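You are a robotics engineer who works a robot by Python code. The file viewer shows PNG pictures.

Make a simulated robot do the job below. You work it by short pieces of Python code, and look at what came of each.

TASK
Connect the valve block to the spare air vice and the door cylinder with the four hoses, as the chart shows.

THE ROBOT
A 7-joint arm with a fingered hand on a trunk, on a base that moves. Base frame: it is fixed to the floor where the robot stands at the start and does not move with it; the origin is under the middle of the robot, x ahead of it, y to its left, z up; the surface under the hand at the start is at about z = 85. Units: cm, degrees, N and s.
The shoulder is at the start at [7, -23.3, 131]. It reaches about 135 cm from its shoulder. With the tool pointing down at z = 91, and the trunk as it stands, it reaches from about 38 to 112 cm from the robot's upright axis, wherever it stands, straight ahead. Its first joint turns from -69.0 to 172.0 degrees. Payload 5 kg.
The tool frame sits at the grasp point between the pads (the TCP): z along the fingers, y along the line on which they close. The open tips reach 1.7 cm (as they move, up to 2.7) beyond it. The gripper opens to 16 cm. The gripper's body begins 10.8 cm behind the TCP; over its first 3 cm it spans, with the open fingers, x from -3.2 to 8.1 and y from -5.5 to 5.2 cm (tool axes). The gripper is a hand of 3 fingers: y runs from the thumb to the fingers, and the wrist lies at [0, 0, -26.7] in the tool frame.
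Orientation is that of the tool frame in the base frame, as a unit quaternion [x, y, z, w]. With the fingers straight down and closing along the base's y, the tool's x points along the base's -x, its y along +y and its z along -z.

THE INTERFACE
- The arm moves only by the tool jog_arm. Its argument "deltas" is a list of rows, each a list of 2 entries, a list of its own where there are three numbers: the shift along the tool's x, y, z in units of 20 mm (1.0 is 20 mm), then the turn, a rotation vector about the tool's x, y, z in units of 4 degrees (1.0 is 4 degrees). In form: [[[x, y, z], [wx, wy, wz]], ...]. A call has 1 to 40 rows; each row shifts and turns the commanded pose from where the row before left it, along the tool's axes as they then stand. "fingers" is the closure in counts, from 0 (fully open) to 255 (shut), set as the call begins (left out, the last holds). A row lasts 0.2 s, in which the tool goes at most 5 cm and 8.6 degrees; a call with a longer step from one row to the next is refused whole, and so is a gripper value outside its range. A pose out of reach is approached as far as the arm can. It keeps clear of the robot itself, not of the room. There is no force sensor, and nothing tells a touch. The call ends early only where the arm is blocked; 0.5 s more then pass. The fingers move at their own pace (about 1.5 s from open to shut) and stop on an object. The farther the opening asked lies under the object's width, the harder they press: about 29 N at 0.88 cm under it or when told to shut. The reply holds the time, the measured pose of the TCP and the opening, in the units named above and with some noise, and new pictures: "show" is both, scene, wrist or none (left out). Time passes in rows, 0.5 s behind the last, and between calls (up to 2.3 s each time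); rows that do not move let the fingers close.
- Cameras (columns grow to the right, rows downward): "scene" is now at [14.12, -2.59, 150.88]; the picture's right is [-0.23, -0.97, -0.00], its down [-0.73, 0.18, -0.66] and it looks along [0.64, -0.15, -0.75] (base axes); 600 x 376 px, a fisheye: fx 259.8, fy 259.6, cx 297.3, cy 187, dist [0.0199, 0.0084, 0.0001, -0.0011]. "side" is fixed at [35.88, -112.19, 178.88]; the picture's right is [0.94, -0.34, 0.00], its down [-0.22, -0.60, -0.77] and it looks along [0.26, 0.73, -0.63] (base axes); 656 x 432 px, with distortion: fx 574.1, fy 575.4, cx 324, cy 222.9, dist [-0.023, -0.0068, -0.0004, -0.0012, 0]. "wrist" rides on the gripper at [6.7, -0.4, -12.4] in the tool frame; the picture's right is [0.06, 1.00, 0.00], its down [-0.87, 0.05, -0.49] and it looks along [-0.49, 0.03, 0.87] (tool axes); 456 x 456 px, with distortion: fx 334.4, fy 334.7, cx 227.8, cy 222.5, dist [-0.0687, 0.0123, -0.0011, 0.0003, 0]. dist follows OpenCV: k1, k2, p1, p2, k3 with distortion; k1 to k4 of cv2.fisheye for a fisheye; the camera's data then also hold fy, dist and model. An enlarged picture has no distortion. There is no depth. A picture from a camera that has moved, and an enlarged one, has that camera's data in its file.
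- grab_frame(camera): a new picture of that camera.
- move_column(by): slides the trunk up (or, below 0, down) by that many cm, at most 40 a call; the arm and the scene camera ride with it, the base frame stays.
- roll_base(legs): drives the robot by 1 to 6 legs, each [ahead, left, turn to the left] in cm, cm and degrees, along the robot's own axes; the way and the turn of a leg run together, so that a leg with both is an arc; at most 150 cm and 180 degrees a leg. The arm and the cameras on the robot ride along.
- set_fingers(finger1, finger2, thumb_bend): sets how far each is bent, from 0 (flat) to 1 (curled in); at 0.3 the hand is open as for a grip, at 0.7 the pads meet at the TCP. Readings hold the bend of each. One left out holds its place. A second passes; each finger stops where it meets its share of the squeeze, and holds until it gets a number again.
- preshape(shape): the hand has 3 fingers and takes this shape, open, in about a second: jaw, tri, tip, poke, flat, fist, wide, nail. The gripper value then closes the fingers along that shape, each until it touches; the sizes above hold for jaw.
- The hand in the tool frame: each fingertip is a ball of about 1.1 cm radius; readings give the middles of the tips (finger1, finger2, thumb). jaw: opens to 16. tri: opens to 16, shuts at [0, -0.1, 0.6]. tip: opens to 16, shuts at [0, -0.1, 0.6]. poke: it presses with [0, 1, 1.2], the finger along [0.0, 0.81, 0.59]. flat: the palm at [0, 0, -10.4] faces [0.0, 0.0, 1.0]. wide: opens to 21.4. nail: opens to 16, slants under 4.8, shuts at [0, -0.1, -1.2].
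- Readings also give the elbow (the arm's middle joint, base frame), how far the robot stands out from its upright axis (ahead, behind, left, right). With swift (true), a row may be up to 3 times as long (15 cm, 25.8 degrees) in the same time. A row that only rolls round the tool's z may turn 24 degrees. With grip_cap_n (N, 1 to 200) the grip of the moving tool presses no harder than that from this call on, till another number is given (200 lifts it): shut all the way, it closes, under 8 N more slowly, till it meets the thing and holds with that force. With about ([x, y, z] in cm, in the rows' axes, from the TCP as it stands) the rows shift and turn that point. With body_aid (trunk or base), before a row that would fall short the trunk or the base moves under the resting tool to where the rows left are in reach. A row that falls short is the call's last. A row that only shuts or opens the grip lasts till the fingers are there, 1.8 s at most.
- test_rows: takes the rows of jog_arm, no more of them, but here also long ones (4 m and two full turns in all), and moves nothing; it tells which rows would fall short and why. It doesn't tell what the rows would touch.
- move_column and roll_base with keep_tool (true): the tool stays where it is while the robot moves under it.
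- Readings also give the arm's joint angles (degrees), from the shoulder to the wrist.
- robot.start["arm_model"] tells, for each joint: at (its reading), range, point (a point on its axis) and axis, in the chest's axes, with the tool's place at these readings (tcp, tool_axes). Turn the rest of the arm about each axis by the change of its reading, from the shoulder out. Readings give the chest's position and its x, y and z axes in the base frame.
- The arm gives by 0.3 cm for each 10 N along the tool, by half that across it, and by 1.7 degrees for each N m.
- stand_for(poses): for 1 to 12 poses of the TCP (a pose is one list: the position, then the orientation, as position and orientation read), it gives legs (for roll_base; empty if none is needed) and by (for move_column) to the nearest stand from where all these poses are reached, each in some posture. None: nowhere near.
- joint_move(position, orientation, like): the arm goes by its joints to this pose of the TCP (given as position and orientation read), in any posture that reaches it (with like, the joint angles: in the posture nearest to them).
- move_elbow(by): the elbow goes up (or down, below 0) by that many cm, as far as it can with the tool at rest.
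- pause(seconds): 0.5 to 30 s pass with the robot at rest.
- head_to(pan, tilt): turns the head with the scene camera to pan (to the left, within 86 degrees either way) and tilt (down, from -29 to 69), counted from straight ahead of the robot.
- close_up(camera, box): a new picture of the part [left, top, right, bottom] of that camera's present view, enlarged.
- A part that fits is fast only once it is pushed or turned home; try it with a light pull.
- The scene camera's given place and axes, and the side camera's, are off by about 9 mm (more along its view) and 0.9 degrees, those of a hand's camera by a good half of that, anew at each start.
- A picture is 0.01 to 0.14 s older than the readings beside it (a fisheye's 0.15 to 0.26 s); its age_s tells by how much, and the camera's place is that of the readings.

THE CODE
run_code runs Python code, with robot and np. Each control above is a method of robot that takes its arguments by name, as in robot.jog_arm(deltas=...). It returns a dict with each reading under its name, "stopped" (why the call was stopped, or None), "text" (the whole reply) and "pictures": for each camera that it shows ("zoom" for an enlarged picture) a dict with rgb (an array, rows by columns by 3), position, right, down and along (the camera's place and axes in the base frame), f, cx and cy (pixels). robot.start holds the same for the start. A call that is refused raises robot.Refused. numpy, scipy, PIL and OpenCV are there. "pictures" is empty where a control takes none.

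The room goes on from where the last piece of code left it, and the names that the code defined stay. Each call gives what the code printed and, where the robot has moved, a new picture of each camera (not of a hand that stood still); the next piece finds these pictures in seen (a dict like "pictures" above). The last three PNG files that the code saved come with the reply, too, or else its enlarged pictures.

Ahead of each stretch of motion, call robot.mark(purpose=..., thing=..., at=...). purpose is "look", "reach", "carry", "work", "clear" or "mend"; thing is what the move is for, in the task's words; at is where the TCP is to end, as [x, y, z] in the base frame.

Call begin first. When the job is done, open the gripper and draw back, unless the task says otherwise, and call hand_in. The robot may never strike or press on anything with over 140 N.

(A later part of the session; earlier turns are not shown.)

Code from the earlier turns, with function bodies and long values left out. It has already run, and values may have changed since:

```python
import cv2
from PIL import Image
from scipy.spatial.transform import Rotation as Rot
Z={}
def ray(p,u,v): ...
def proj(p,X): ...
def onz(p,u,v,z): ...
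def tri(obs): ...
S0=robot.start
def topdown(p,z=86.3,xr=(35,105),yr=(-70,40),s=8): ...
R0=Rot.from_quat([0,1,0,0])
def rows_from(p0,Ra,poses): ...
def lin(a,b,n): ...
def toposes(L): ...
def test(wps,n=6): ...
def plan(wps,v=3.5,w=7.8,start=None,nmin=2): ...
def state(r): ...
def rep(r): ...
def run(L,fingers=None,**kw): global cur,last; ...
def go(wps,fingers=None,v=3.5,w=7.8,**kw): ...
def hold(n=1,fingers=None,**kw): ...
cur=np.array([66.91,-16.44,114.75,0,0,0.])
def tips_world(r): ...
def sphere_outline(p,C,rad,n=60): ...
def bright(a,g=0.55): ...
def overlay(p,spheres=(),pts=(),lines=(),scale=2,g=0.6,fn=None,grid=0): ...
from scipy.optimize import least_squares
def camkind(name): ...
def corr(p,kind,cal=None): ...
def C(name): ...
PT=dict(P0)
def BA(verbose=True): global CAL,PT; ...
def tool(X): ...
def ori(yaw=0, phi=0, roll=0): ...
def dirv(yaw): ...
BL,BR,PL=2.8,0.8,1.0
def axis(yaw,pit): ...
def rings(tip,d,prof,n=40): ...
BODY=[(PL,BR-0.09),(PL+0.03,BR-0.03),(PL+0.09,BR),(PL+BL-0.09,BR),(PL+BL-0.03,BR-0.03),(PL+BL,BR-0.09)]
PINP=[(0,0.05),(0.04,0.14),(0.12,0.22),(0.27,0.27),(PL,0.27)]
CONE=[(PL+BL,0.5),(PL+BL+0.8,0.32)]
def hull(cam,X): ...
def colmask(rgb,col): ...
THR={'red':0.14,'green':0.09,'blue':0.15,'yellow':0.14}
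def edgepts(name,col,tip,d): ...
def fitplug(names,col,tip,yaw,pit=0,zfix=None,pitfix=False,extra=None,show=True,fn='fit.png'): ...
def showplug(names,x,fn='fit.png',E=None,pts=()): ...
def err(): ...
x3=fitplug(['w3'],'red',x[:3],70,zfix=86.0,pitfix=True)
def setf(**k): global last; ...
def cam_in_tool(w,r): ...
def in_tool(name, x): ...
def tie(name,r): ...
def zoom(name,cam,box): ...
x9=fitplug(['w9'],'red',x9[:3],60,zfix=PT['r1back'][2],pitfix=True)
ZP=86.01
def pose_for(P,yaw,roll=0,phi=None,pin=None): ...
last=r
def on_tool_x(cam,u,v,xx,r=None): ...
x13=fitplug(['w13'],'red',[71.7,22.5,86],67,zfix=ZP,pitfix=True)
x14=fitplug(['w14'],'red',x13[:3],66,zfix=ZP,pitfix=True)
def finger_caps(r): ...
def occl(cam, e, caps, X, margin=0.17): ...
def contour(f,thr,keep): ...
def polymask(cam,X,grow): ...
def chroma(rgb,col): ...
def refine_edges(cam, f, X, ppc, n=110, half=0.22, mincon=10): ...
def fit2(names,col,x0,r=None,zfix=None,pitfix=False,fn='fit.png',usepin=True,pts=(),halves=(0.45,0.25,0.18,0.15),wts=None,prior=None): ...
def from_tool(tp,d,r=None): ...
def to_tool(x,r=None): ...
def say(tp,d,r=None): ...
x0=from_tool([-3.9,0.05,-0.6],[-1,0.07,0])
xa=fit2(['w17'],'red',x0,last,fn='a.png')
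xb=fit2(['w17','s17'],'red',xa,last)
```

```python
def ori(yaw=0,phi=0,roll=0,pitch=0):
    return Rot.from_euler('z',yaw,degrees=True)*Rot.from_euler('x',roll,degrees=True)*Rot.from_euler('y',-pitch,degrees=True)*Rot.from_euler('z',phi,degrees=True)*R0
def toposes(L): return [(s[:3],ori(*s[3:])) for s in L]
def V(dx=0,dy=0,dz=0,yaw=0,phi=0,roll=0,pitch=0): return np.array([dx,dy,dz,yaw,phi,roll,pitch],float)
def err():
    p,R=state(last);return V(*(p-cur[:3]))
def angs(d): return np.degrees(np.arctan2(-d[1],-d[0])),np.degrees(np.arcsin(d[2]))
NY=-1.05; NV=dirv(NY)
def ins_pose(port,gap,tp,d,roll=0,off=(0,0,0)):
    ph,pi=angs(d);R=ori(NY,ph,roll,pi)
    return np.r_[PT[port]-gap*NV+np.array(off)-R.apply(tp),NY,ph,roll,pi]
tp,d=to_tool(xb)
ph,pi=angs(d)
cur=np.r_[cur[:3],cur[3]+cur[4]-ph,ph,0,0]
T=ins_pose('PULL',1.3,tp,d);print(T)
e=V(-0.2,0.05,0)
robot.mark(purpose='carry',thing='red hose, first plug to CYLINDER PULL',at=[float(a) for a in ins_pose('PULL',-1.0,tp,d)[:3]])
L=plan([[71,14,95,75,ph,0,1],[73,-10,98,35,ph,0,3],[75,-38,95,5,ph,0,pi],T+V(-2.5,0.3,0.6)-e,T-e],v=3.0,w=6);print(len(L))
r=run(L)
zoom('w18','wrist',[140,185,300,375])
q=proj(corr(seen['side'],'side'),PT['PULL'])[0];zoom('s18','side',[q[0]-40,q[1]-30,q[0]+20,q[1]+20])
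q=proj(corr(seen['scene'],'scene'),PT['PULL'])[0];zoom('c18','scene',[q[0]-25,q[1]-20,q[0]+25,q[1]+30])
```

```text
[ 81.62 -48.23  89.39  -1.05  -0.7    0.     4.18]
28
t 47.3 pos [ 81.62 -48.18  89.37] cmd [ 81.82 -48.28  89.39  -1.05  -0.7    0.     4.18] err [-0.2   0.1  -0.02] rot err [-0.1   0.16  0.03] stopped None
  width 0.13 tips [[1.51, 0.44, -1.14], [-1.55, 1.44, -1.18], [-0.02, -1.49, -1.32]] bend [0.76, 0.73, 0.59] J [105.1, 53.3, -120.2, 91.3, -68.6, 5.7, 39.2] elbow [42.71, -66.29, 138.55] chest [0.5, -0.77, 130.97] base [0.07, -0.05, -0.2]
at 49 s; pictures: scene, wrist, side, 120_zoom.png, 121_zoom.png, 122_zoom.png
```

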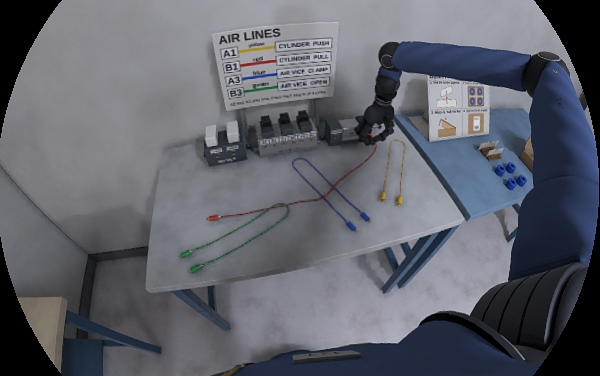

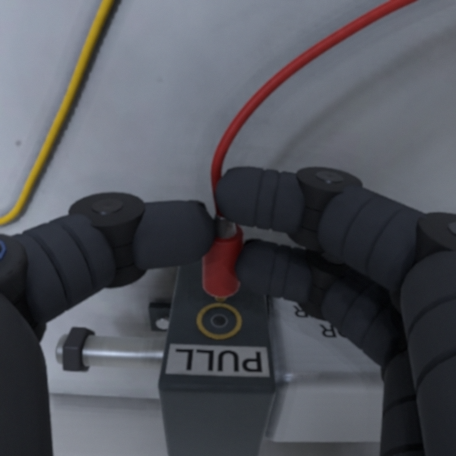

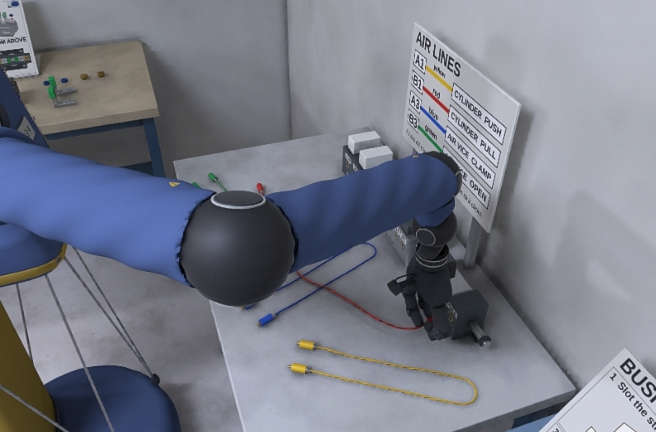

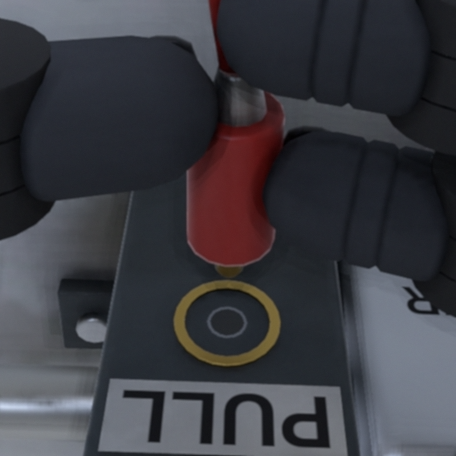

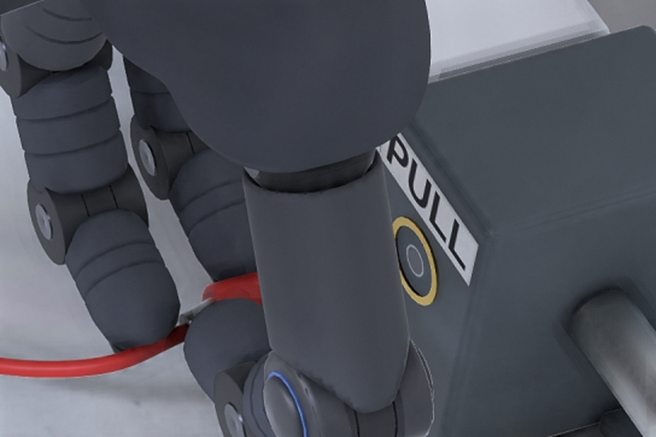

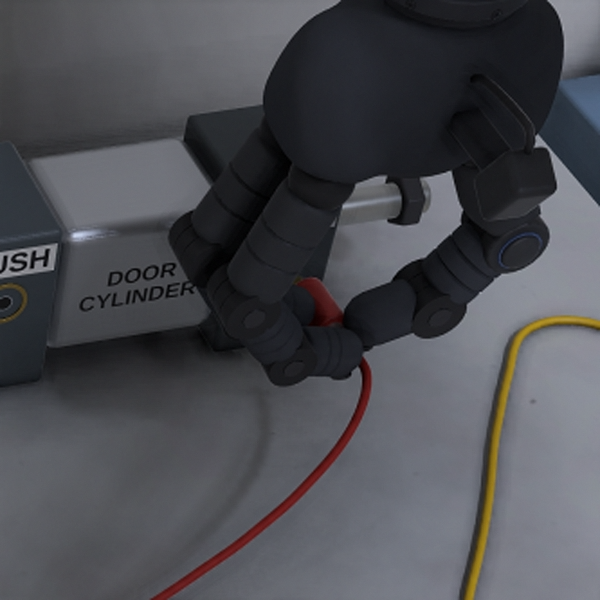

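```python
LV=np.array([-NV[1],NV[0],0]);UP=np.array([0,0,1.])
def circ(P,rad,n=60):
    t=np.linspace(0,2*np.pi,n,endpoint=False);return P+rad*(np.outer(np.cos(t),LV)+np.outer(np.sin(t),UP))
def ringfit(name,P,rad=0.9,caps=(),plug=None):
    # fits the centre line of the yellow ring on the face plane through P; returns centre pixel, centre on that plane, radius
    cam=C(name);f=chroma(cam['rgb'],'yellow');P=np.array(P,float)
    for half in [0.4,0.25,0.2]:
        t=np.linspace(0,2*np.pi,90,endpoint=False);u=np.linspace(-half,half,41)
        Dn=np.outer(np.cos(t),LV)+np.outer(np.sin(t),UP)
        S=P+(rad+u)[None,:,None]*Dn[:,None];q=proj(cam,S.reshape(-1,3)).reshape(90,41,2).astype(np.float32)
        v=cv2.remap(f,q[...,0],q[...,1],cv2.INTER_LINEAR)
        lo=np.minimum(v[:,:4].mean(1),v[:,-4:].mean(1));hi=v.max(1);ends=np.maximum(v[:,:2].mean(1),v[:,-2:].mean(1))
        w=np.maximum(v-((lo+hi)/2)[:,None],0);rr=rad+(w@u)/(w.sum(1)+1e-9)
        ok=(hi-lo>0.45*np.percentile(hi-lo,70))&(ends<(lo+hi)/2)
        if len(caps): ok&=~occl(cam,q[:,20],caps,P,0.15)
        if plug is not None:
            ppc=cam['f']/np.linalg.norm(P-cam['position'])
            for prof in [BODY,PINP]:
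                _,eq=hull(cam,rings(plug[:3],axis(*plug[3:]),prof));ok&=(q[:,20]@eq[:,:2].T+eq[:,2]).max(1)>0.2*ppc
        xy=np.stack([rr*np.cos(t),rr*np.sin(t)],1)[ok]
        s=least_squares(lambda a:np.hypot(xy[:,0]-a[0],xy[:,1]-a[1])-a[2],[0,0,rad],loss='cauchy',f_scale=0.02)
        P=P+s.x[0]*LV+s.x[1]*UP;rad=s.x[2]
    return proj(cam,P)[0],P,rad,int(ok.sum()),float(np.std(s.fun))
for n,k in [('c_cyl','PULL'),('c_cyl','PUSH'),('s_cyl','PULL'),('s18','PULL'),('c_valve','B1'),('w_valve','B1'),('w_cyl','PUSH'),('c_vice','OPEN')]:
    print(n,k,ringfit(n,PT[k])[1:])
x0=from_tool(tp,d)
xa=fit2(['w18'],'red',x0,last,pts=[PT['PULL']]);say(*to_tool(xa))
print(ringfit('w18',PT['PULL'],plug=xa))
print('tip rel port',xa[:3]-PT['PULL'])
```

```text
c_cyl PULL (array([ 86.9 , -48.46,  90.14]), np.float64(0.9384457178237638), 90, 0.003918240889239198)
c_cyl PUSH (array([ 87.13, -35.49,  90.14]), np.float64(0.9371904031090824), 90, 0.003838616212884241)
s_cyl PULL (array([ 86.9 , -48.37,  90.08]), np.float64(0.937800871114429), 89, 0.009093263793809297)
s18 PULL (array([ 86.9 , -48.39,  90.08]), np.float64(0.9431991044208825), 75, 0.010175224874095222)
c_valve B1 (array([ 87.6 , -11.83,  90.1 ]), np.float64(0.9371765520395221), 90, 0.0030886158307846653)
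w_valve B1 (array([ 87.6 , -11.84,  90.04]), np.float64(0.9374967003604335), 90, 0.005877022728722487)
w_cyl PUSH (array([ 87.13, -35.54,  90.11]), np.float64(0.9440952750921563), 90, 0.007221680650678117)
c_vice OPEN (array([87.85,  3.35, 90.13]), np.float64(0.9363589690835895), 90, 0.004247930246289943)
fit [ 85.97 -48.42  90.04  -1.82  11.13] sd [0.19 0.03 0.17 0.94 2.23] n [(45, 12)] rms 0.017
tip [-4.4  -0.11 -0.36] phi 0.1 pitch(up) 7.1 s f1,f2,T [4.76 1.73 3.22] dist [1.6  1.93 2.04]
(array([226.79, 320.59]), array([ 86.9 , -48.38,  90.08]), np.float64(0.9435337249316358), 77, 0.003916784513372101)
tip rel port [-0.93  0.05 -0.09]
at 49 s; pictures: fit.png
```

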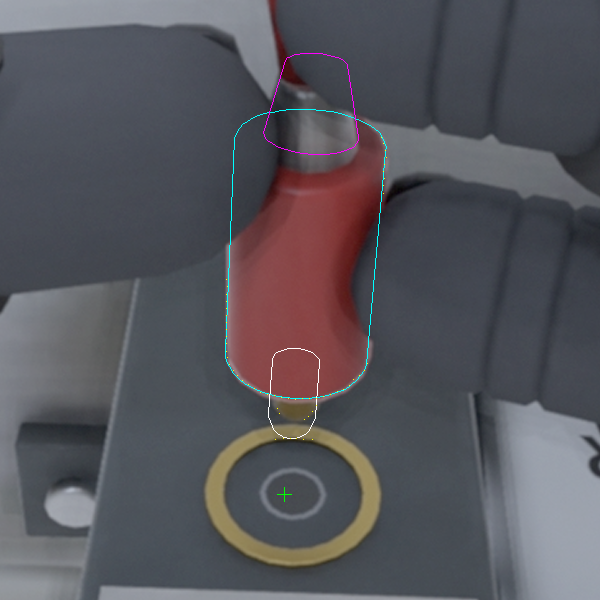

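```python
def fit2(names,col,x0,r=None,zfix=None,pitfix=False,fn='fit.png',usepin=True,pts=(),halves=(0.45,0.25,0.18,0.15),wts=None,prior=None,port=None,quiet=False):
    x=np.array(x0,float);caps=finger_caps(r) if r is not None else []
    FOOT=[(PL+BL,0.5),(PL+BL+0.8,0.32)]
    for it,half in enumerate(halves):
        d=axis(x[3],x[4]);E=[]
        for n in names:
            cam=C(n);ppc=cam['f']/np.linalg.norm(x[:3]-d*2-cam['position']);fc=chroma(cam['rgb'],col)
            def sdist(e,prof):
                _,eq=hull(cam,rings(x[:3],d,prof));return (e@eq[:,:2].T+eq[:,2]).max(1)/ppc
            def onring(e):
                if port is None or not len(e): return np.zeros(len(e),bool)
                q=proj(cam,circ(port,0.94,200));return np.linalg.norm(e[:,None]-q[None],axis=2).min(1)<0.17*ppc
            eb=refine_edges(cam,fc,rings(x[:3],d,BODY),ppc,half=half)
            if len(eb):
                bad=occl(cam,eb,caps,x[:3]-d*2.4)|(sdist(eb,CONE+[(PL+BL+2,0.25)])<0.1)
                if col=='yellow': bad|=(sdist(eb,PINP)<0.1)|onring(eb)
                eb=eb[~bad]
            ep=np.zeros((0,2));ec=np.zeros((0,2))
            if usepin and it>0:
                ep=refine_edges(cam,chroma(cam['rgb'],'brass'),rings(x[:3],d,PINP),ppc,n=50,half=min(half,0.16),mincon=6)
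                if len(ep): ep=ep[(sdist(ep,BODY)>0.08)&~occl(cam,ep,caps,x[:3])&~onring(ep)]
            vd=x[:3]-cam['position'];vd/=np.linalg.norm(vd)
            if vd@d>0.2 and it>0:
                ec=refine_edges(cam,-fc,rings(x[:3],d,FOOT),ppc,n=50,half=min(half,0.18),mincon=12)
                if len(ec): ec=ec[(sdist(ec,BODY)<-0.12)&~occl(cam,ec,caps,x[:3]-d*3.8,0.1)]
            E.append((cam,eb,ep,ec,ppc))
        def res(x):
            d=axis(x[3],x[4]);rr=[]
            for i,(cam,eb,ep,ec,ppc) in enumerate(E):
                for e,prof in [(eb,BODY),(ep,PINP),(ec,FOOT)]:
                    if len(e):
                        _,eq=hull(cam,rings(x[:3],d,prof));sd=(e@eq[:,:2].T+eq[:,2]).max(1)/ppc;s=half/6
                        rr.append(np.sign(sd)*s*np.sqrt(np.log1p((sd/s)**2))/0.06*(wts[i] if wts else 1))
            if zfix is not None: rr.append([(x[2]-2.4*d[2]-zfix)/0.01])
            if pitfix: rr.append([(x[4]-x0[4])/0.1])
            rr.append((x-np.array(x0))/(np.array([1,1,1,30,30]) if prior is None else np.array(prior)))
            return np.concatenate(rr)
        s=least_squares(res,x,x_scale=[.1,.1,.1,2,2]);x=s.x
    sd=np.sqrt(np.diag(np.linalg.inv(s.jac.T@s.jac)))
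    if not quiet: print('fit',x,'sd',sd,'n',[(len(e[1]),len(e[2]),len(e[3])) for e in E],'rms',round(float(np.sqrt(np.mean(s.fun**2))*0.06),3))
    if fn: showplug(names,x,fn,[(e[0],np.r_[e[1],e[2],e[3]]) for e in E],pts=pts)
    return x
# check of the model on plugs whose pose is known (lying on the table)
for n,xx in [('w3',x3),('w9',x9),('w14',x14),('w13',x13)]:
    fit2([n],'red',xx,fn=None)
fit2(['w1_plug'],'blue',[48.31,-28.2,86,200,0],fn=None)
Pw=ringfit('w18',PT['PULL'],plug=x0)[1]
xa=fit2(['w18'],'red',x0,last,pts=[Pw],port=Pw,fn='a.png');say(*to_tool(xa))
xb=fit2(['w18','c18','s18'],'red',xa,last,pts=[Pw],port=Pw);say(*to_tool(xb))
print(xa[:3]-Pw,xb[:3]-Pw)
```

```text
fit [71.95 22.79 85.83 69.85  0.73] sd [0.02 0.06 0.07 0.45 1.03] n [(95, 21, 19)] rms 0.011
fit [72.11 22.53 85.85 59.6   0.32] sd [0.02 0.05 0.07 0.5  1.06] n [(94, 23, 17)] rms 0.01
fit [71.97 22.59 85.96 64.45  0.61] sd [0.02 0.06 0.06 0.44 0.88] n [(94, 18, 20)] rms 0.009
fit [71.97 22.61 85.68 64.48  0.37] sd [0.02 0.06 0.1  0.45 1.21] n [(95, 24, 17)] rms 0.013
fit [ 48.23 -28.2   85.83 199.77  -0.03] sd [0.04 0.02 0.12 0.35 1.45] n [(95, 28, 15)] rms 0.013
fit [ 85.66 -48.37  90.02  -0.25  -0.14] sd [0.17 0.02 0.13 0.62 1.63] n [(44, 8, 13)] rms 0.008
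tip [-4.08 -0.07 -0.36] phi -1.5 pitch(up) -4.1 s f1,f2,T [4.62 1.54 3.15] dist [0.75 1.7  1.47]
fit [ 85.58 -48.37  90.1   -0.06  -0.17] sd [0.02 0.02 0.03 0.5  0.6 ] n [(44, 7, 13), (31, 5, 5), (7, 0, 2)] rms 0.013
tip [-4.01 -0.07 -0.45] phi -1.7 pitch(up) -4.2 s f1,f2,T [4.54 1.46 3.08] dist [0.73 1.68 1.42]
[-1.24  0.01 -0.06] [-1.32  0.01  0.02]
at 49 s; pictures: a.png, fit.png
```

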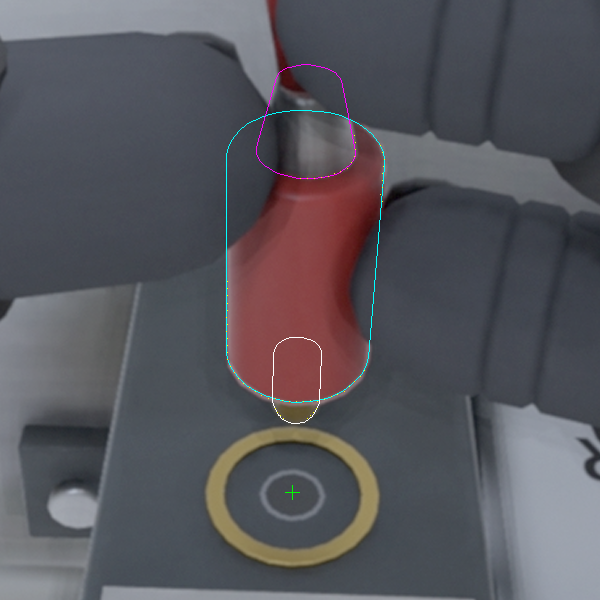

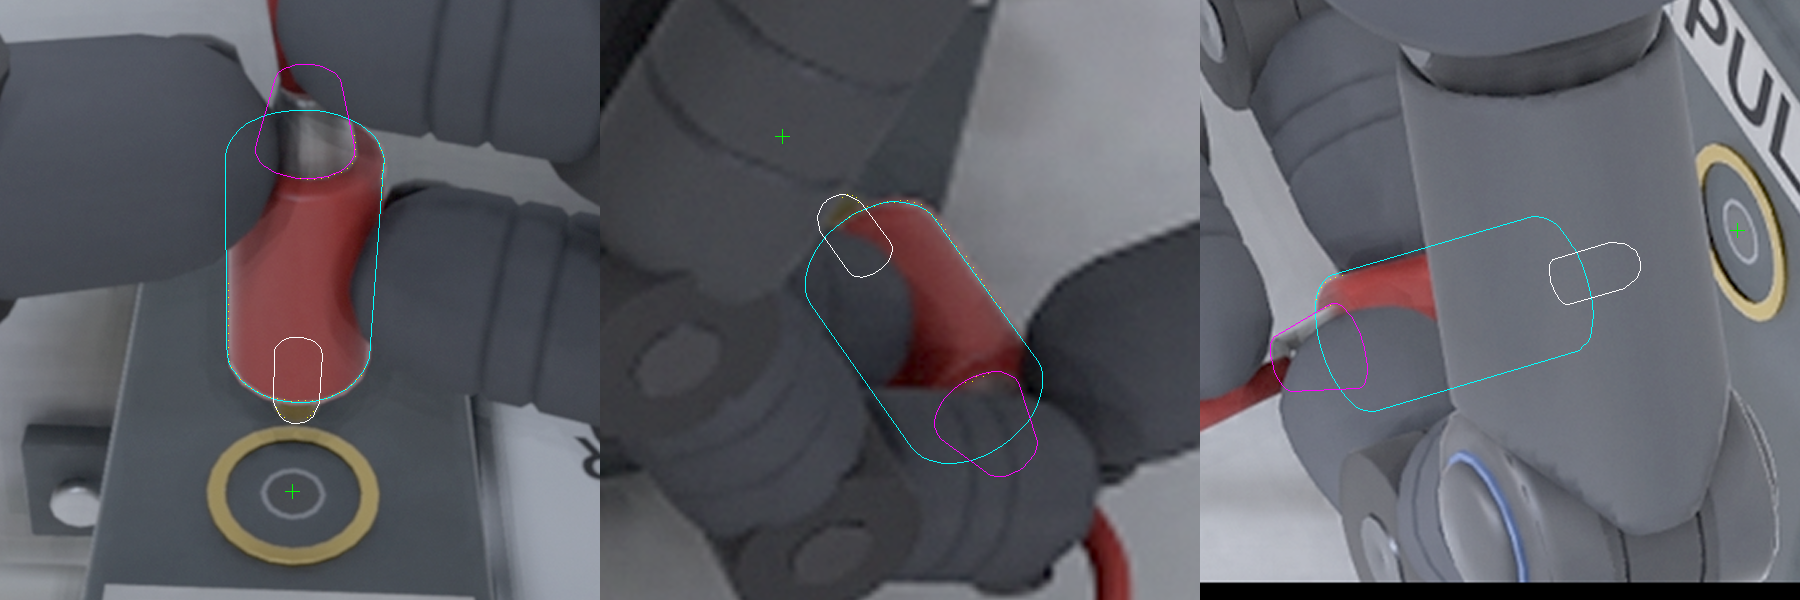

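```python
def push(dist,step=0.45,off=(0,0,0),**kw):
    n=max(1,int(np.ceil(abs(dist)/step)));a=cur.copy();off=np.array(off,float)
    return run([a+V(*(NV*dist*(i+1)/n+off*min(1,(i+1)/max(1,min(n,1))))) for i in range(n)],**kw)
def look(tag,port,col,x0=None,cams='wcs',fit=True):
    names=[]
    zoom('w'+tag,'wrist',[145,185,295,345]);names.append('w'+tag)
    P=PT[port]-2*NV
    if 's' in cams:
        q=proj(C('s18') if False else corr(S0['pictures']['side'],'side'),P)[0];zoom('s'+tag,'side',[q[0]-30,q[1]-22,q[0]+30,q[1]+22]);names.append('s'+tag)
    if 'c' in cams:
        q=proj(corr(S0['pictures']['scene'],'scene'),P)[0];zoom('c'+tag,'scene',[q[0]-22,q[1]-22,q[0]+22,q[1]+22]);names.append('c'+tag)
    return names
robot.mark(purpose='work',thing='red plug into CYLINDER PULL',at=[float(a) for a in state(last)[0]+2.5*NV])
tp,d=to_tool(xb)
r=push(2.45,off=(0,0.01,-0.03))
nm=look('19','PULL','red')
x0=from_tool(tp,d)
xa=fit2(nm,'red',x0,last,pts=[Pw],port=Pw,usepin=False);say(*to_tool(xa));print(xa[:3]-Pw)
```

```text
t 50.7 pos [ 83.74 -48.29  89.41] cmd [ 84.27 -48.31  89.36  -1.05  -0.7    0.     4.18] err [-0.53  0.02  0.05] rot err [-0.1   0.05  0.03] stopped None
  width 0.15 tips [[1.51, 0.44, -1.14], [-1.55, 1.44, -1.18], [-0.02, -1.49, -1.32]] bend [0.76, 0.73, 0.59] J [104.1, 51.5, -119.8, 87.6, -68.4, 6.6, 37.6] elbow [43.87, -65.22, 138.25] chest [0.58, -0.67, 130.9] base [0.06, -0.05, -0.2]
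fit [ 87.69 -48.37  90.21   1.48   1.94] sd [0.03 0.03 0.04 0.63 0.9 ] n [(43, 0, 12), (9, 0, 0), (26, 0, 0)] rms 0.019
tip [-4.    0.03 -0.51] phi -3.2 pitch(up) -2.2 s f1,f2,T [4.5  1.39 3.09] dist [0.83 1.64 1.45]
[0.79 0.   0.13]
at 51 s; pictures: scene, wrist, side, fit.png
```

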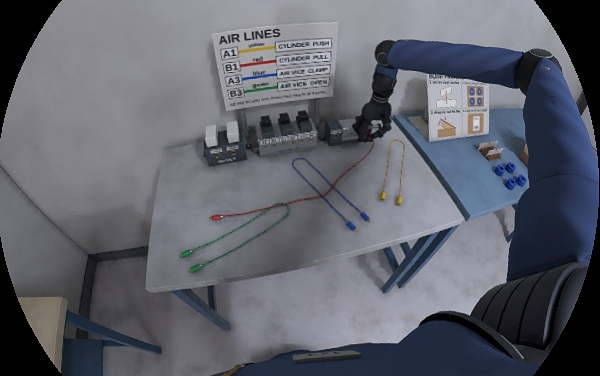

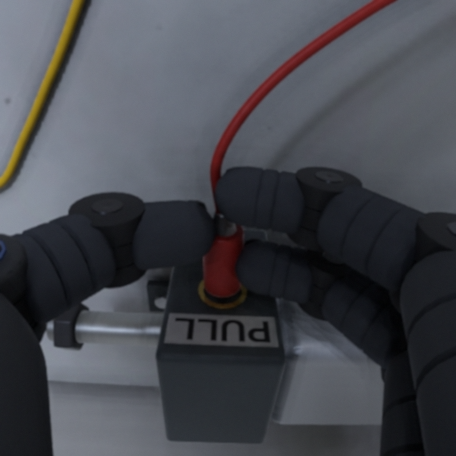

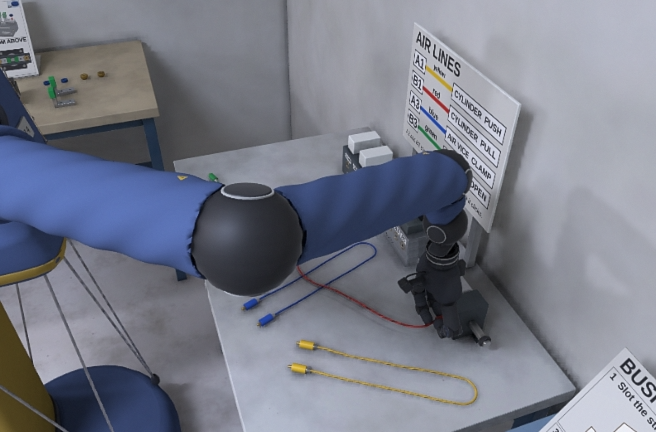

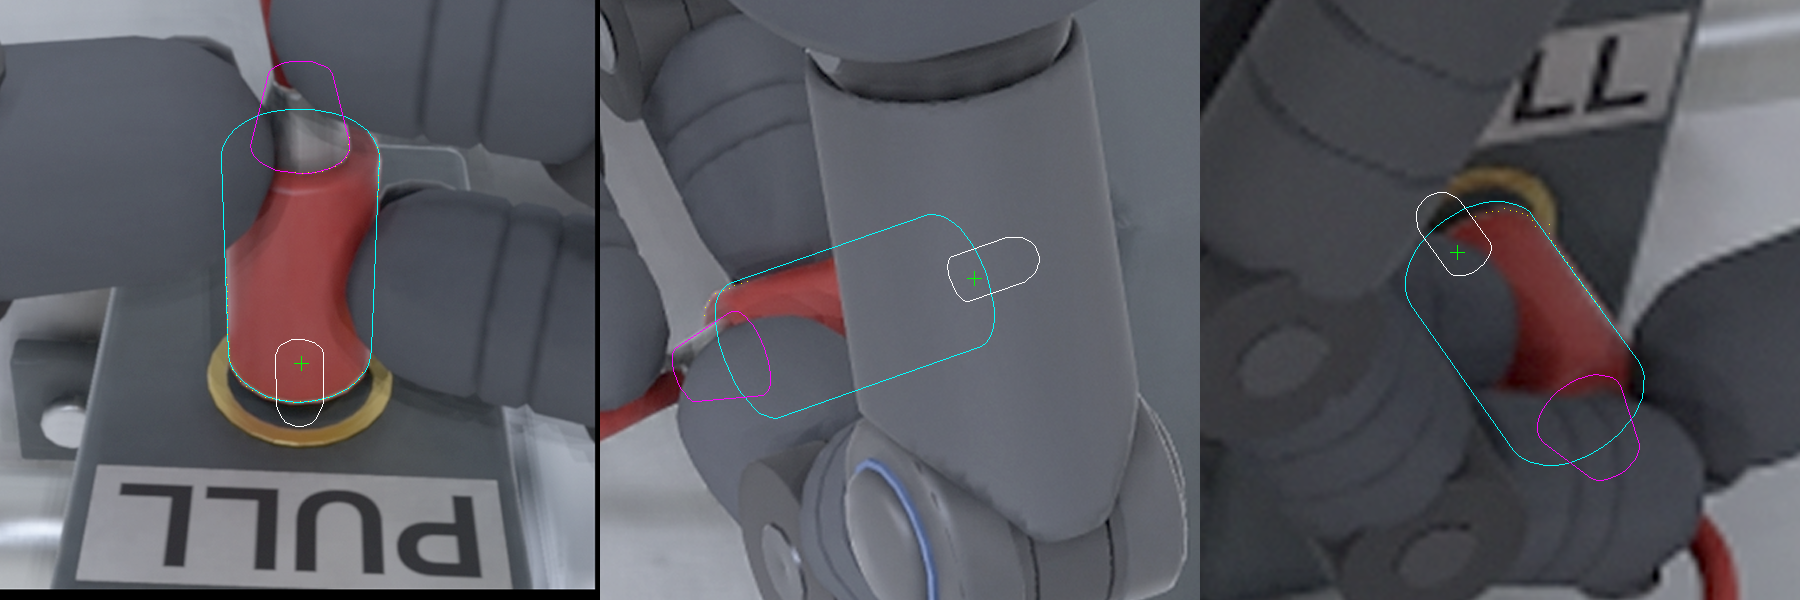

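```python
def gapfit(name,port,col,x0,r=None,fn='fit.png'):
    # ring and plug in the same picture; plug axis forced through the ring centre
    cam=C(name);caps=finger_caps(r) if r is not None else []
    _,P,rad,n,sd=ringfit_fixed(name,PT[port],caps,x0)
    P=P+0.03*NV
    x=np.array([(x0[:3]-P)@NV,x0[3],x0[4]])
    mk=lambda x:np.r_[P+x[0]*axis(x[1],x[2]),x[1],x[2]]
    for half in [0.35,0.2,0.15]:
        X=mk(x);d=axis(*x[1:]);ppc=cam['f']/np.linalg.norm(P-2*NV-cam['position'])
        def sdist(e,prof,X):
            _,eq=hull(cam,rings(X[:3],axis(*X[3:]),prof));return (e@eq[:,:2].T+eq[:,2]).max(1)/ppc
        fc=chroma(cam['rgb'],col)
        eb=refine_edges(cam,fc,rings(X[:3],d,BODY),ppc,half=half,n=160)
        q=proj(cam,circ(P,0.94,200));onr=np.linalg.norm(eb[:,None]-q[None],axis=2).min(1)<0.13*ppc
        eb=eb[~(occl(cam,eb,caps,X[:3]-d*2.4)|(sdist(eb,CONE+[(PL+BL+2,0.25)],X)<0.1)|(onr&(col in('yellow','red'))))]
        ec=refine_edges(cam,-fc,rings(X[:3],d,CONE),ppc,n=50,half=min(half,0.2),mincon=12)
        if len(ec): ec=ec[(sdist(ec,BODY,X)<-0.12)&~occl(cam,ec,caps,X[:3]-d*3.8,0.1)]
        f=lambda x:np.r_[sdist(eb,BODY,mk(x))+0.01,sdist(ec,CONE,mk(x)) if len(ec) else [],(x[1]-NY)*0.004,x[2]*0.004]
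        s=least_squares(f,x,loss='cauchy',f_scale=half/6,x_scale=[.1,2,2]);x=s.x
    print(name,'depth %.2f yaw %.1f pitch %.1f'%tuple(x),'ring',P-PT[port],n,'edges',len(eb),len(ec))
    if fn: showplug([name],mk(x),fn,[(cam,np.r_[eb,ec])],pts=list(circ(P-0.03*NV,0.937,12)))
    return mk(x)
def ringfit_fixed(name,P,caps=(),plug=None,rad=0.938):
    cam=C(name);f=chroma(cam['rgb'],'brass');P=np.array(P,float)-0.03*NV
    for half in [0.35,0.22,0.18]:
        t=np.linspace(0,2*np.pi,120,endpoint=False);u=np.linspace(-half,half,41)
        Dn=np.outer(np.cos(t),LV)+np.outer(np.sin(t),UP)
        S=P+(rad+u)[None,:,None]*Dn[:,None];q=proj(cam,S.reshape(-1,3)).reshape(120,41,2).astype(np.float32)
        v=cv2.remap(f,q[...,0],q[...,1],cv2.INTER_LINEAR)
        g=-np.gradient(v,axis=1);j=g.argmax(1);w=np.maximum(g-0.4*g.max(1)[:,None],0)*(np.abs(np.arange(41)[None]-j[:,None])<7)
        ro=rad+(w@u)/(w.sum(1)+1e-9);con=v.max(1)-v[:,-2:].mean(1)
        ok=(con>12)&(j>1)&(j<39)
        qo=proj(cam,P+1.03*Dn)
        if len(caps): ok&=~occl(cam,qo,caps,P,0.15)
        if plug is not None:
            ppc=cam['f']/np.linalg.norm(P-cam['position'])
            for prof in [BODY,PINP]:
                _,eq=hull(cam,rings(plug[:3],axis(*plug[3:]),prof));ok&=(qo@eq[:,:2].T+eq[:,2]).max(1)>0.12*ppc
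        xy=np.stack([ro*np.cos(t),ro*np.sin(t)],1)[ok]
        s=least_squares(lambda a:np.hypot(xy[:,0]-a[0],xy[:,1]-a[1])-ROUT,[0,0],loss='cauchy',f_scale=0.02)
        P=P+s.x[0]*LV+s.x[1]*UP
    return proj(cam,P)[0],P,float(np.mean(s.fun)),int(ok.sum()),float(np.std(s.fun))
ROUT=1.03
print(ringfit_fixed('w18',PT['PULL']))
gapfit('w19','PULL','red',xa,last,fn='a.png')
r=push(0.4,step=0.2)
nm=look('20','PULL','red')
xg=gapfit('w20','PULL','red',xa,last)
```

```text
(array([226.71, 321.04]), array([ 86.87, -48.38,  90.12]), 0.021571248220467628, 120, 0.010886342462529727)
w19 depth 0.67 yaw 1.3 pitch 1.3 ring [0.   0.07 0.18] 65 edges 56 12
t 51.6 pos [ 84.09 -48.22  89.2 ] cmd [ 84.67 -48.32  89.36  -1.05  -0.7    0.     4.18] err [-0.58  0.1  -0.16] rot err [-0.1  -0.06 -0.09] stopped None
  width 0.18 tips [[1.51, 0.44, -1.14], [-1.55, 1.44, -1.18], [-0.02, -1.49, -1.32]] bend [0.76, 0.73, 0.59] J [104.0, 51.1, -119.7, 87.0, -68.4, 6.7, 37.5] elbow [44.16, -64.8, 137.93] chest [0.58, -0.67, 130.9] base [0.07, -0.05, -0.2]
w20 depth 0.96 yaw 0.4 pitch -0.3 ring [ 0.    0.1  -0.05] 44 edges 50 12
at 52 s; pictures: scene, wrist, side, a.png, fit.png
```

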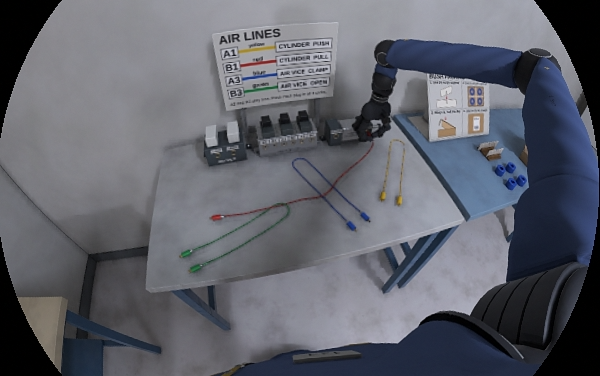

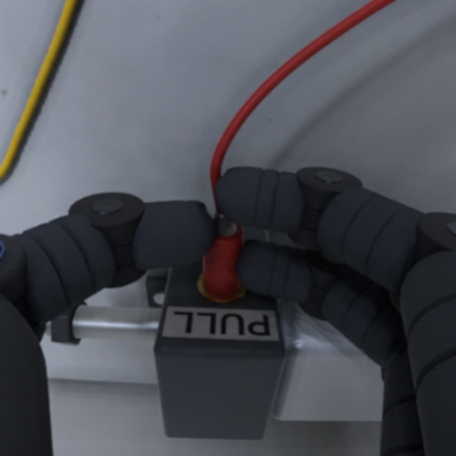

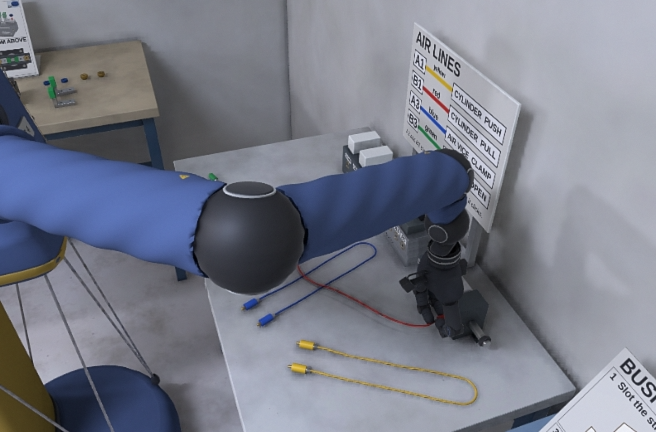

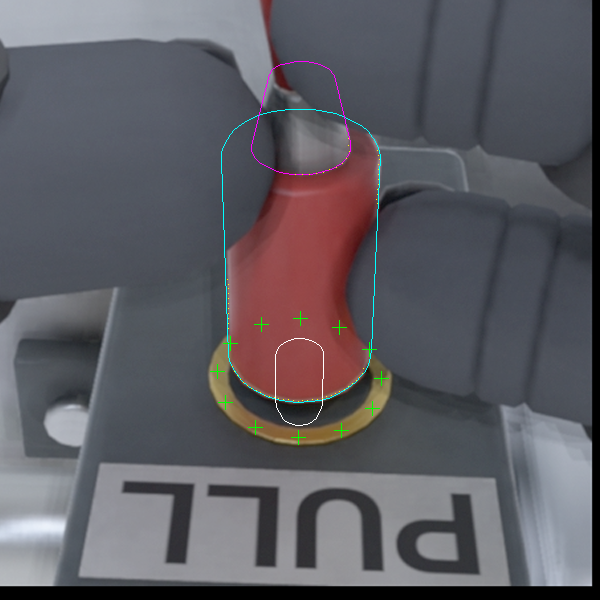

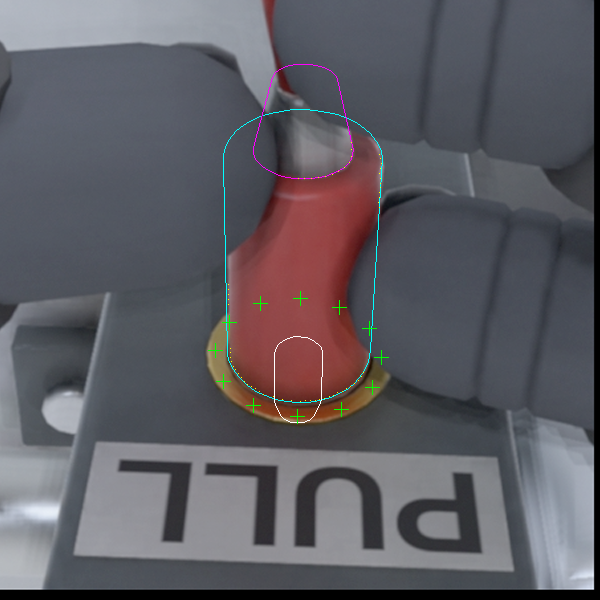

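```python
ROUT=1.05
r=push(-0.62,step=0.31)
nm=look('21','PULL','red',cams='w')
xg=gapfit('w21','PULL','red',xg,last)
```

```text
t 52.3 pos [ 84.   -48.32  89.29] cmd [ 84.05 -48.31  89.36  -1.05  -0.7    0.     4.18] err [-0.05 -0.01 -0.07] rot err [-0.1  -0.18 -0.09] stopped None
  width 0.18 tips [[1.51, 0.44, -1.14], [-1.55, 1.44, -1.18], [-0.02, -1.49, -1.32]] bend [0.76, 0.73, 0.59] J [104.1, 51.5, -119.5, 87.7, -68.4, 6.4, 37.7] elbow [43.8, -65.05, 138.43] chest [0.6, -0.68, 130.9] base [0.08, -0.05, -0.2]
w21 depth 1.00 yaw -0.2 pitch -0.0 ring [-0.   -0.04 -0.01] 54 edges 52 13
at 52 s; pictures: scene, wrist, side, fit.png
```

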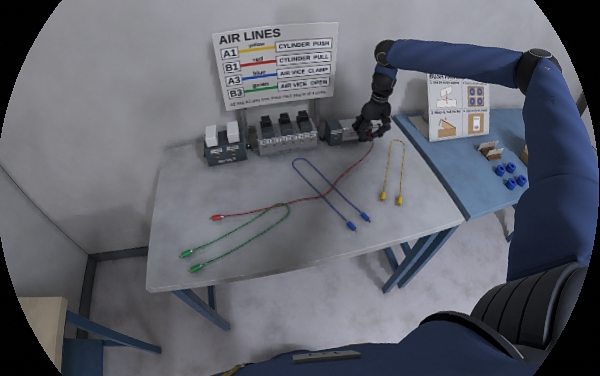

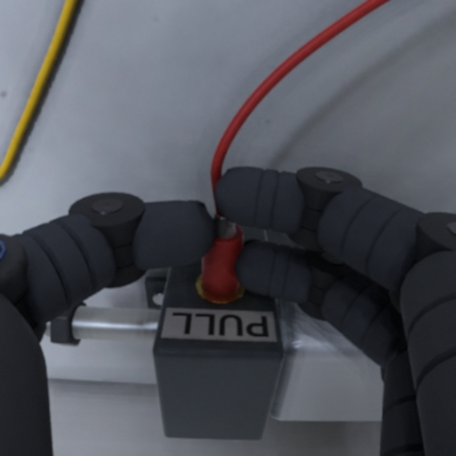

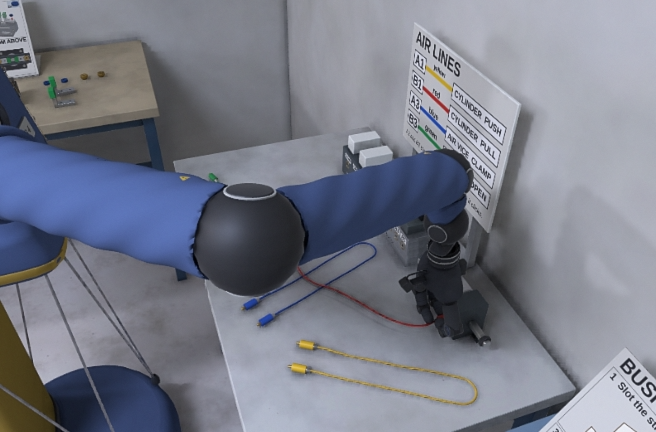

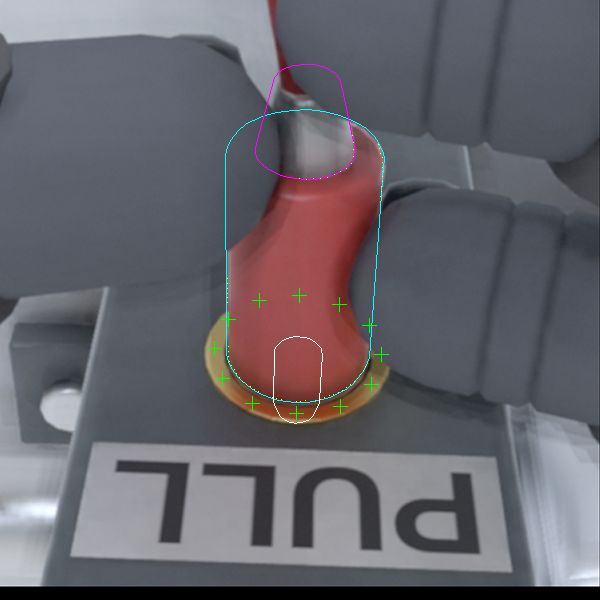

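```python
def locate(tag,col,uv,yaw,cam='scene',h=22,fn='fit.png'):
    n=cam[0].replace('s','c' if cam=='scene' else 's')+tag
    zoom(n,cam,[uv[0]-h,uv[1]-h,uv[0]+h,uv[1]+h]);c=C(n)
    f=colmask(c['rgb'],col);m=(f>THR[col]).astype(np.uint8);ppc=c['f']/(95 if cam=='scene' else 150);k=int(ppc*0.75)|1
    mo=cv2.morphologyEx(m,cv2.MORPH_OPEN,cv2.getStructuringElement(cv2.MORPH_ELLIPSE,(k,k)))
    nn,lab,st,cen=cv2.connectedComponentsWithStats(mo);i=1+np.argmin(np.linalg.norm(cen[1:]-np.array(m.shape[::-1])/2,axis=1))
    P=onz(c,*cen[i],ZP)
    return fit2([n],col,np.r_[P+2.4*dirv(yaw),yaw,0],zfix=ZP,pitfix=True,fn=fn,halves=(0.6,0.4,0.25,0.2))
xr2=locate('22','red',(216,217),90)
```

```text
fit [63.77 13.9  86.01 87.06 -0.01] sd [0.02 0.01 0.01 0.5  0.1 ] n [(95, 32, 14)] rms 0.024
at 52 s; pictures: fit.png
```

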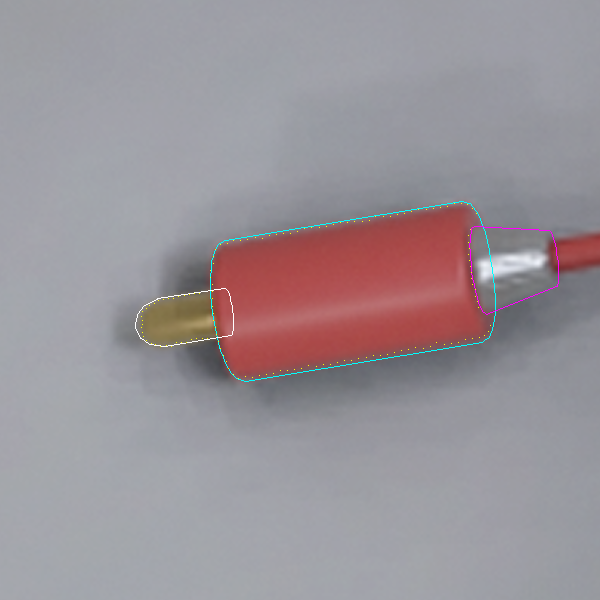

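```python
PHI=10.0;PIN=np.array([-1.22,-0.1,-0.8]);SP=2.75
def grasp_pose(x):
    R=ori(x[3],PHI,0,0);return np.r_[x[:3]-SP*dirv(x[3])-R.apply(PIN),x[3],PHI,0,0]
def release(c=212):
    return hold(1,fingers=c)
robot.mark(purpose='clear',thing='red plug in CYLINDER PULL',at=[82.5,-48.3,94])
release()
G=grasp_pose(xr2);print(G)
e=V(-0.2,0.05,0.03)
a=cur.copy()
L=plan([a+V(-0.6,0,2.5),a+V(-3,2,6,yaw=3),[70,-15,97,50,6,0,1],G-e+V(0.5,-1.5,6.5,yaw=-3),G-e+V(0,0,3.2)],v=3.8,w=7.5);print(len(L))
robot.mark(purpose='reach',thing='red hose, second plug',at=[float(a) for a in G[:3]])
r=run(L)
def wlook(tag,col,x0,fn='fit.png'):
    p,R=state(last);zoom('w'+tag,'wrist',[0,0,456,456]);q=proj(C('w'+tag),x0[:3]-2.3*axis(x0[3],x0[4]))[0]
    w=corr(seen['wrist'],'wrist') if False else None
    c=C('w'+tag);u=(q[0]-c['cx'])/c['f']*334.4+227.8;v=(q[1]-c['cy'])/c['f']*334.7+222.5
    zoom('w'+tag,'wrist',[u-75,v-75,u+75,v+75])
    return fit2(['w'+tag],col,x0,last,zfix=ZP,pitfix=True,fn=fn)
xw=wlook('23','red',xr2)
```

```text
t 53.4 pos [ 84.01 -48.46  89.24] cmd [ 84.05 -48.31  89.36  -1.05  -0.7    0.     4.18] err [-0.04 -0.15 -0.12] rot err [-0.1   0.05  0.03] stopped None
  width 2.57 tips [[1.54, 2.43, -1.21], [-1.47, 2.39, -1.16], [-0.06, -2.6, -1.35]] bend [0.69, 0.68, 0.53] J [104.1, 51.5, -119.6, 87.7, -68.6, 6.6, 37.7] elbow [43.88, -65.32, 138.18] chest [0.57, -0.67, 130.9] base [0.07, -0.05, -0.2]
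[63.68  9.93 85.21 87.06 10.    0.    0.  ]
20
t 57.9 pos [63.58 10.   88.31] cmd [63.88  9.88 88.38 87.06 10.    0.    0.  ] err [-0.3   0.12 -0.07] rot err [-0.01  0.16  0.16] stopped None
  width 2.58 tips [[1.54, 2.43, -1.21], [-1.47, 2.39, -1.16], [-0.06, -2.6, -1.35]] bend [0.69, 0.68, 0.53] J [102.8, 9.2, -113.6, 108.1, -65.9, 5.5, 0.2] elbow [62.0, -28.82, 141.71] chest [0.67, -0.31, 130.68] base [0.07, -0.05, -0.2]
fit [63.71 14.   86.01 87.41 -0.02] sd [0.02 0.01 0.01 0.44 0.1 ] n [(94, 20, 19)] rms 0.014
at 58 s; pictures: scene, wrist, side, fit.png
```

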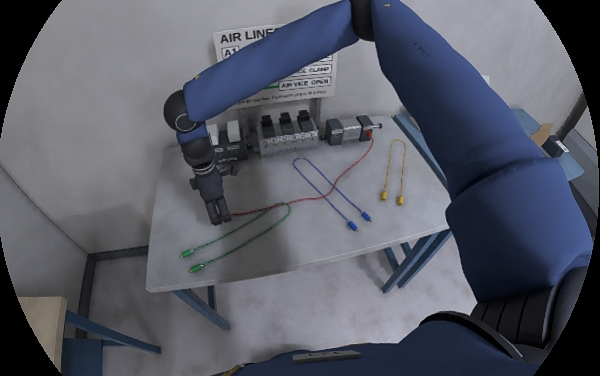

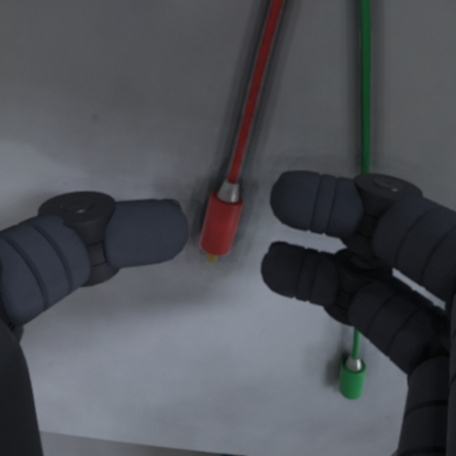

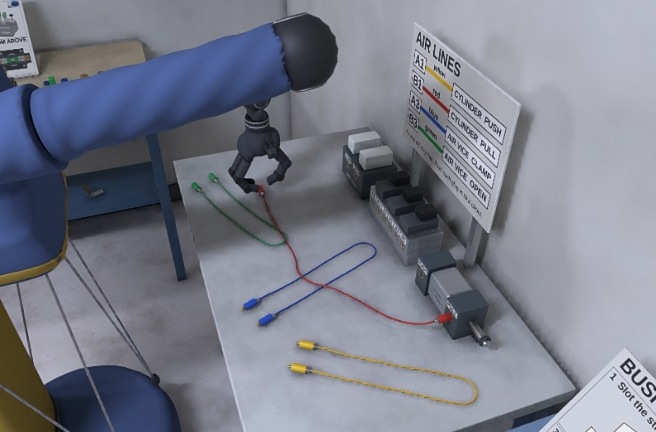

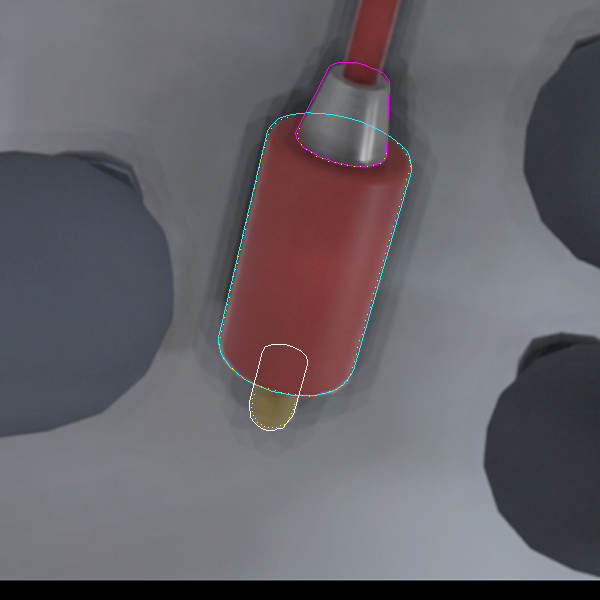

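```python
def descend_and_pinch(xw,tag,cap=10,zc=85.06,fingers=None):
    G=grasp_pose(xw);t=G-err()*V(1,1,0);t[2]=zc
    go([t+V(0,0,1.2),t],v=1.2,fingers=fingers)
    hold(1,fingers=255,grip_cap_n=cap)
    zoom('w'+tag+'a','wrist',[150,160,310,320])
def lift(h=3.2):
    n=int(round(h/0.8));return run([cur+V(0,0,0.8*i) for i in range(1,n+1)])
def inhand(tag,col,tp0=(-4.0,-0.1,-0.5),d0=(-1,0.02,0.04),extra=[],fn='fit.png',port=None):
    zoom('w'+tag,'wrist',[150,175,300,335])
    x=fit2(['w'+tag]+extra,col,from_tool(np.array(tp0),np.array(d0)/np.linalg.norm(d0)),last,fn=fn,port=port,halves=(0.6,0.4,0.25,0.18,0.15))
    if not extra:
        o=C('w'+tag)['position'];x[:3]=o+(x[:3]-o)*0.991
    tp,d=to_tool(x);say(tp,d);return x,tp,d
descend_and_pinch(xw,'24')
robot.mark(purpose='carry',thing='red hose, second plug to B1',at=[84.6,-11.8,89.4])
lift()
x,tp,d=inhand('24','red')
Image.fromarray(np.concatenate([bright(Z['w24a']['rgb']),bright(Z['w24']['rgb'])],1)).save('a.png')
```

```text
t 59.4 pos [63.73 10.09 84.92] cmd [63.94  9.92 85.06 87.41 10.    0.    0.  ] err [-0.21  0.17 -0.14] rot err [0.07 0.25 0.21] stopped None
  width 2.58 tips [[1.54, 2.43, -1.21], [-1.47, 2.39, -1.16], [-0.06, -2.6, -1.35]] bend [0.69, 0.68, 0.53] J [100.5, 8.6, -115.4, 106.8, -64.3, 3.3, -0.9] elbow [62.27, -28.5, 139.58] chest [0.58, -0.27, 130.81] base [0.07, -0.05, -0.2]
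t 60.7 pos [63.71 10.01 84.95] cmd [63.94  9.92 85.06 87.41 10.    0.    0.  ] err [-0.23  0.09 -0.11] rot err [0.07 0.25 0.21] stopped None
  width 0.77 tips [[1.46, 0.91, -1.17], [-1.52, 1.63, -1.15], [0.08, -1.87, -1.31]] bend [0.75, 0.72, 0.57] J [100.5, 8.7, -115.4, 106.9, -64.3, 3.2, -1.0] elbow [62.27, -28.5, 139.58] chest [0.57, -0.28, 130.81] base [0.07, -0.05, -0.2]
t 62.5 pos [63.67 10.03 88.15] cmd [63.94  9.92 88.26 87.41 10.    0.    0.  ] err [-0.27  0.11 -0.11] rot err [0.15 0.17 0.21] stopped None
  width 0.32 tips [[1.53, 0.49, -1.17], [-1.54, 1.44, -1.12], [-0.01, -1.58, -1.31]] bend [0.76, 0.72, 0.59] J [102.5, 9.4, -113.7, 108.1, -65.7, 5.1, -0.3] elbow [62.28, -29.04, 141.44] chest [0.56, -0.28, 130.81] base [0.07, -0.05, -0.2]
fit [ 62.87  14.16  88.69 104.39  -2.36] sd [0.03 0.11 0.1  0.56 1.16] n [(51, 13, 15)] rms 0.011
tip [-4.11  0.24 -0.63] phi -6.8 pitch(up) -2.5 s f1,f2,T [4.59 1.43 3.31] dist [0.96 1.54 1.41]
at 62 s; pictures: scene, wrist, side, fit.png, a.png
```

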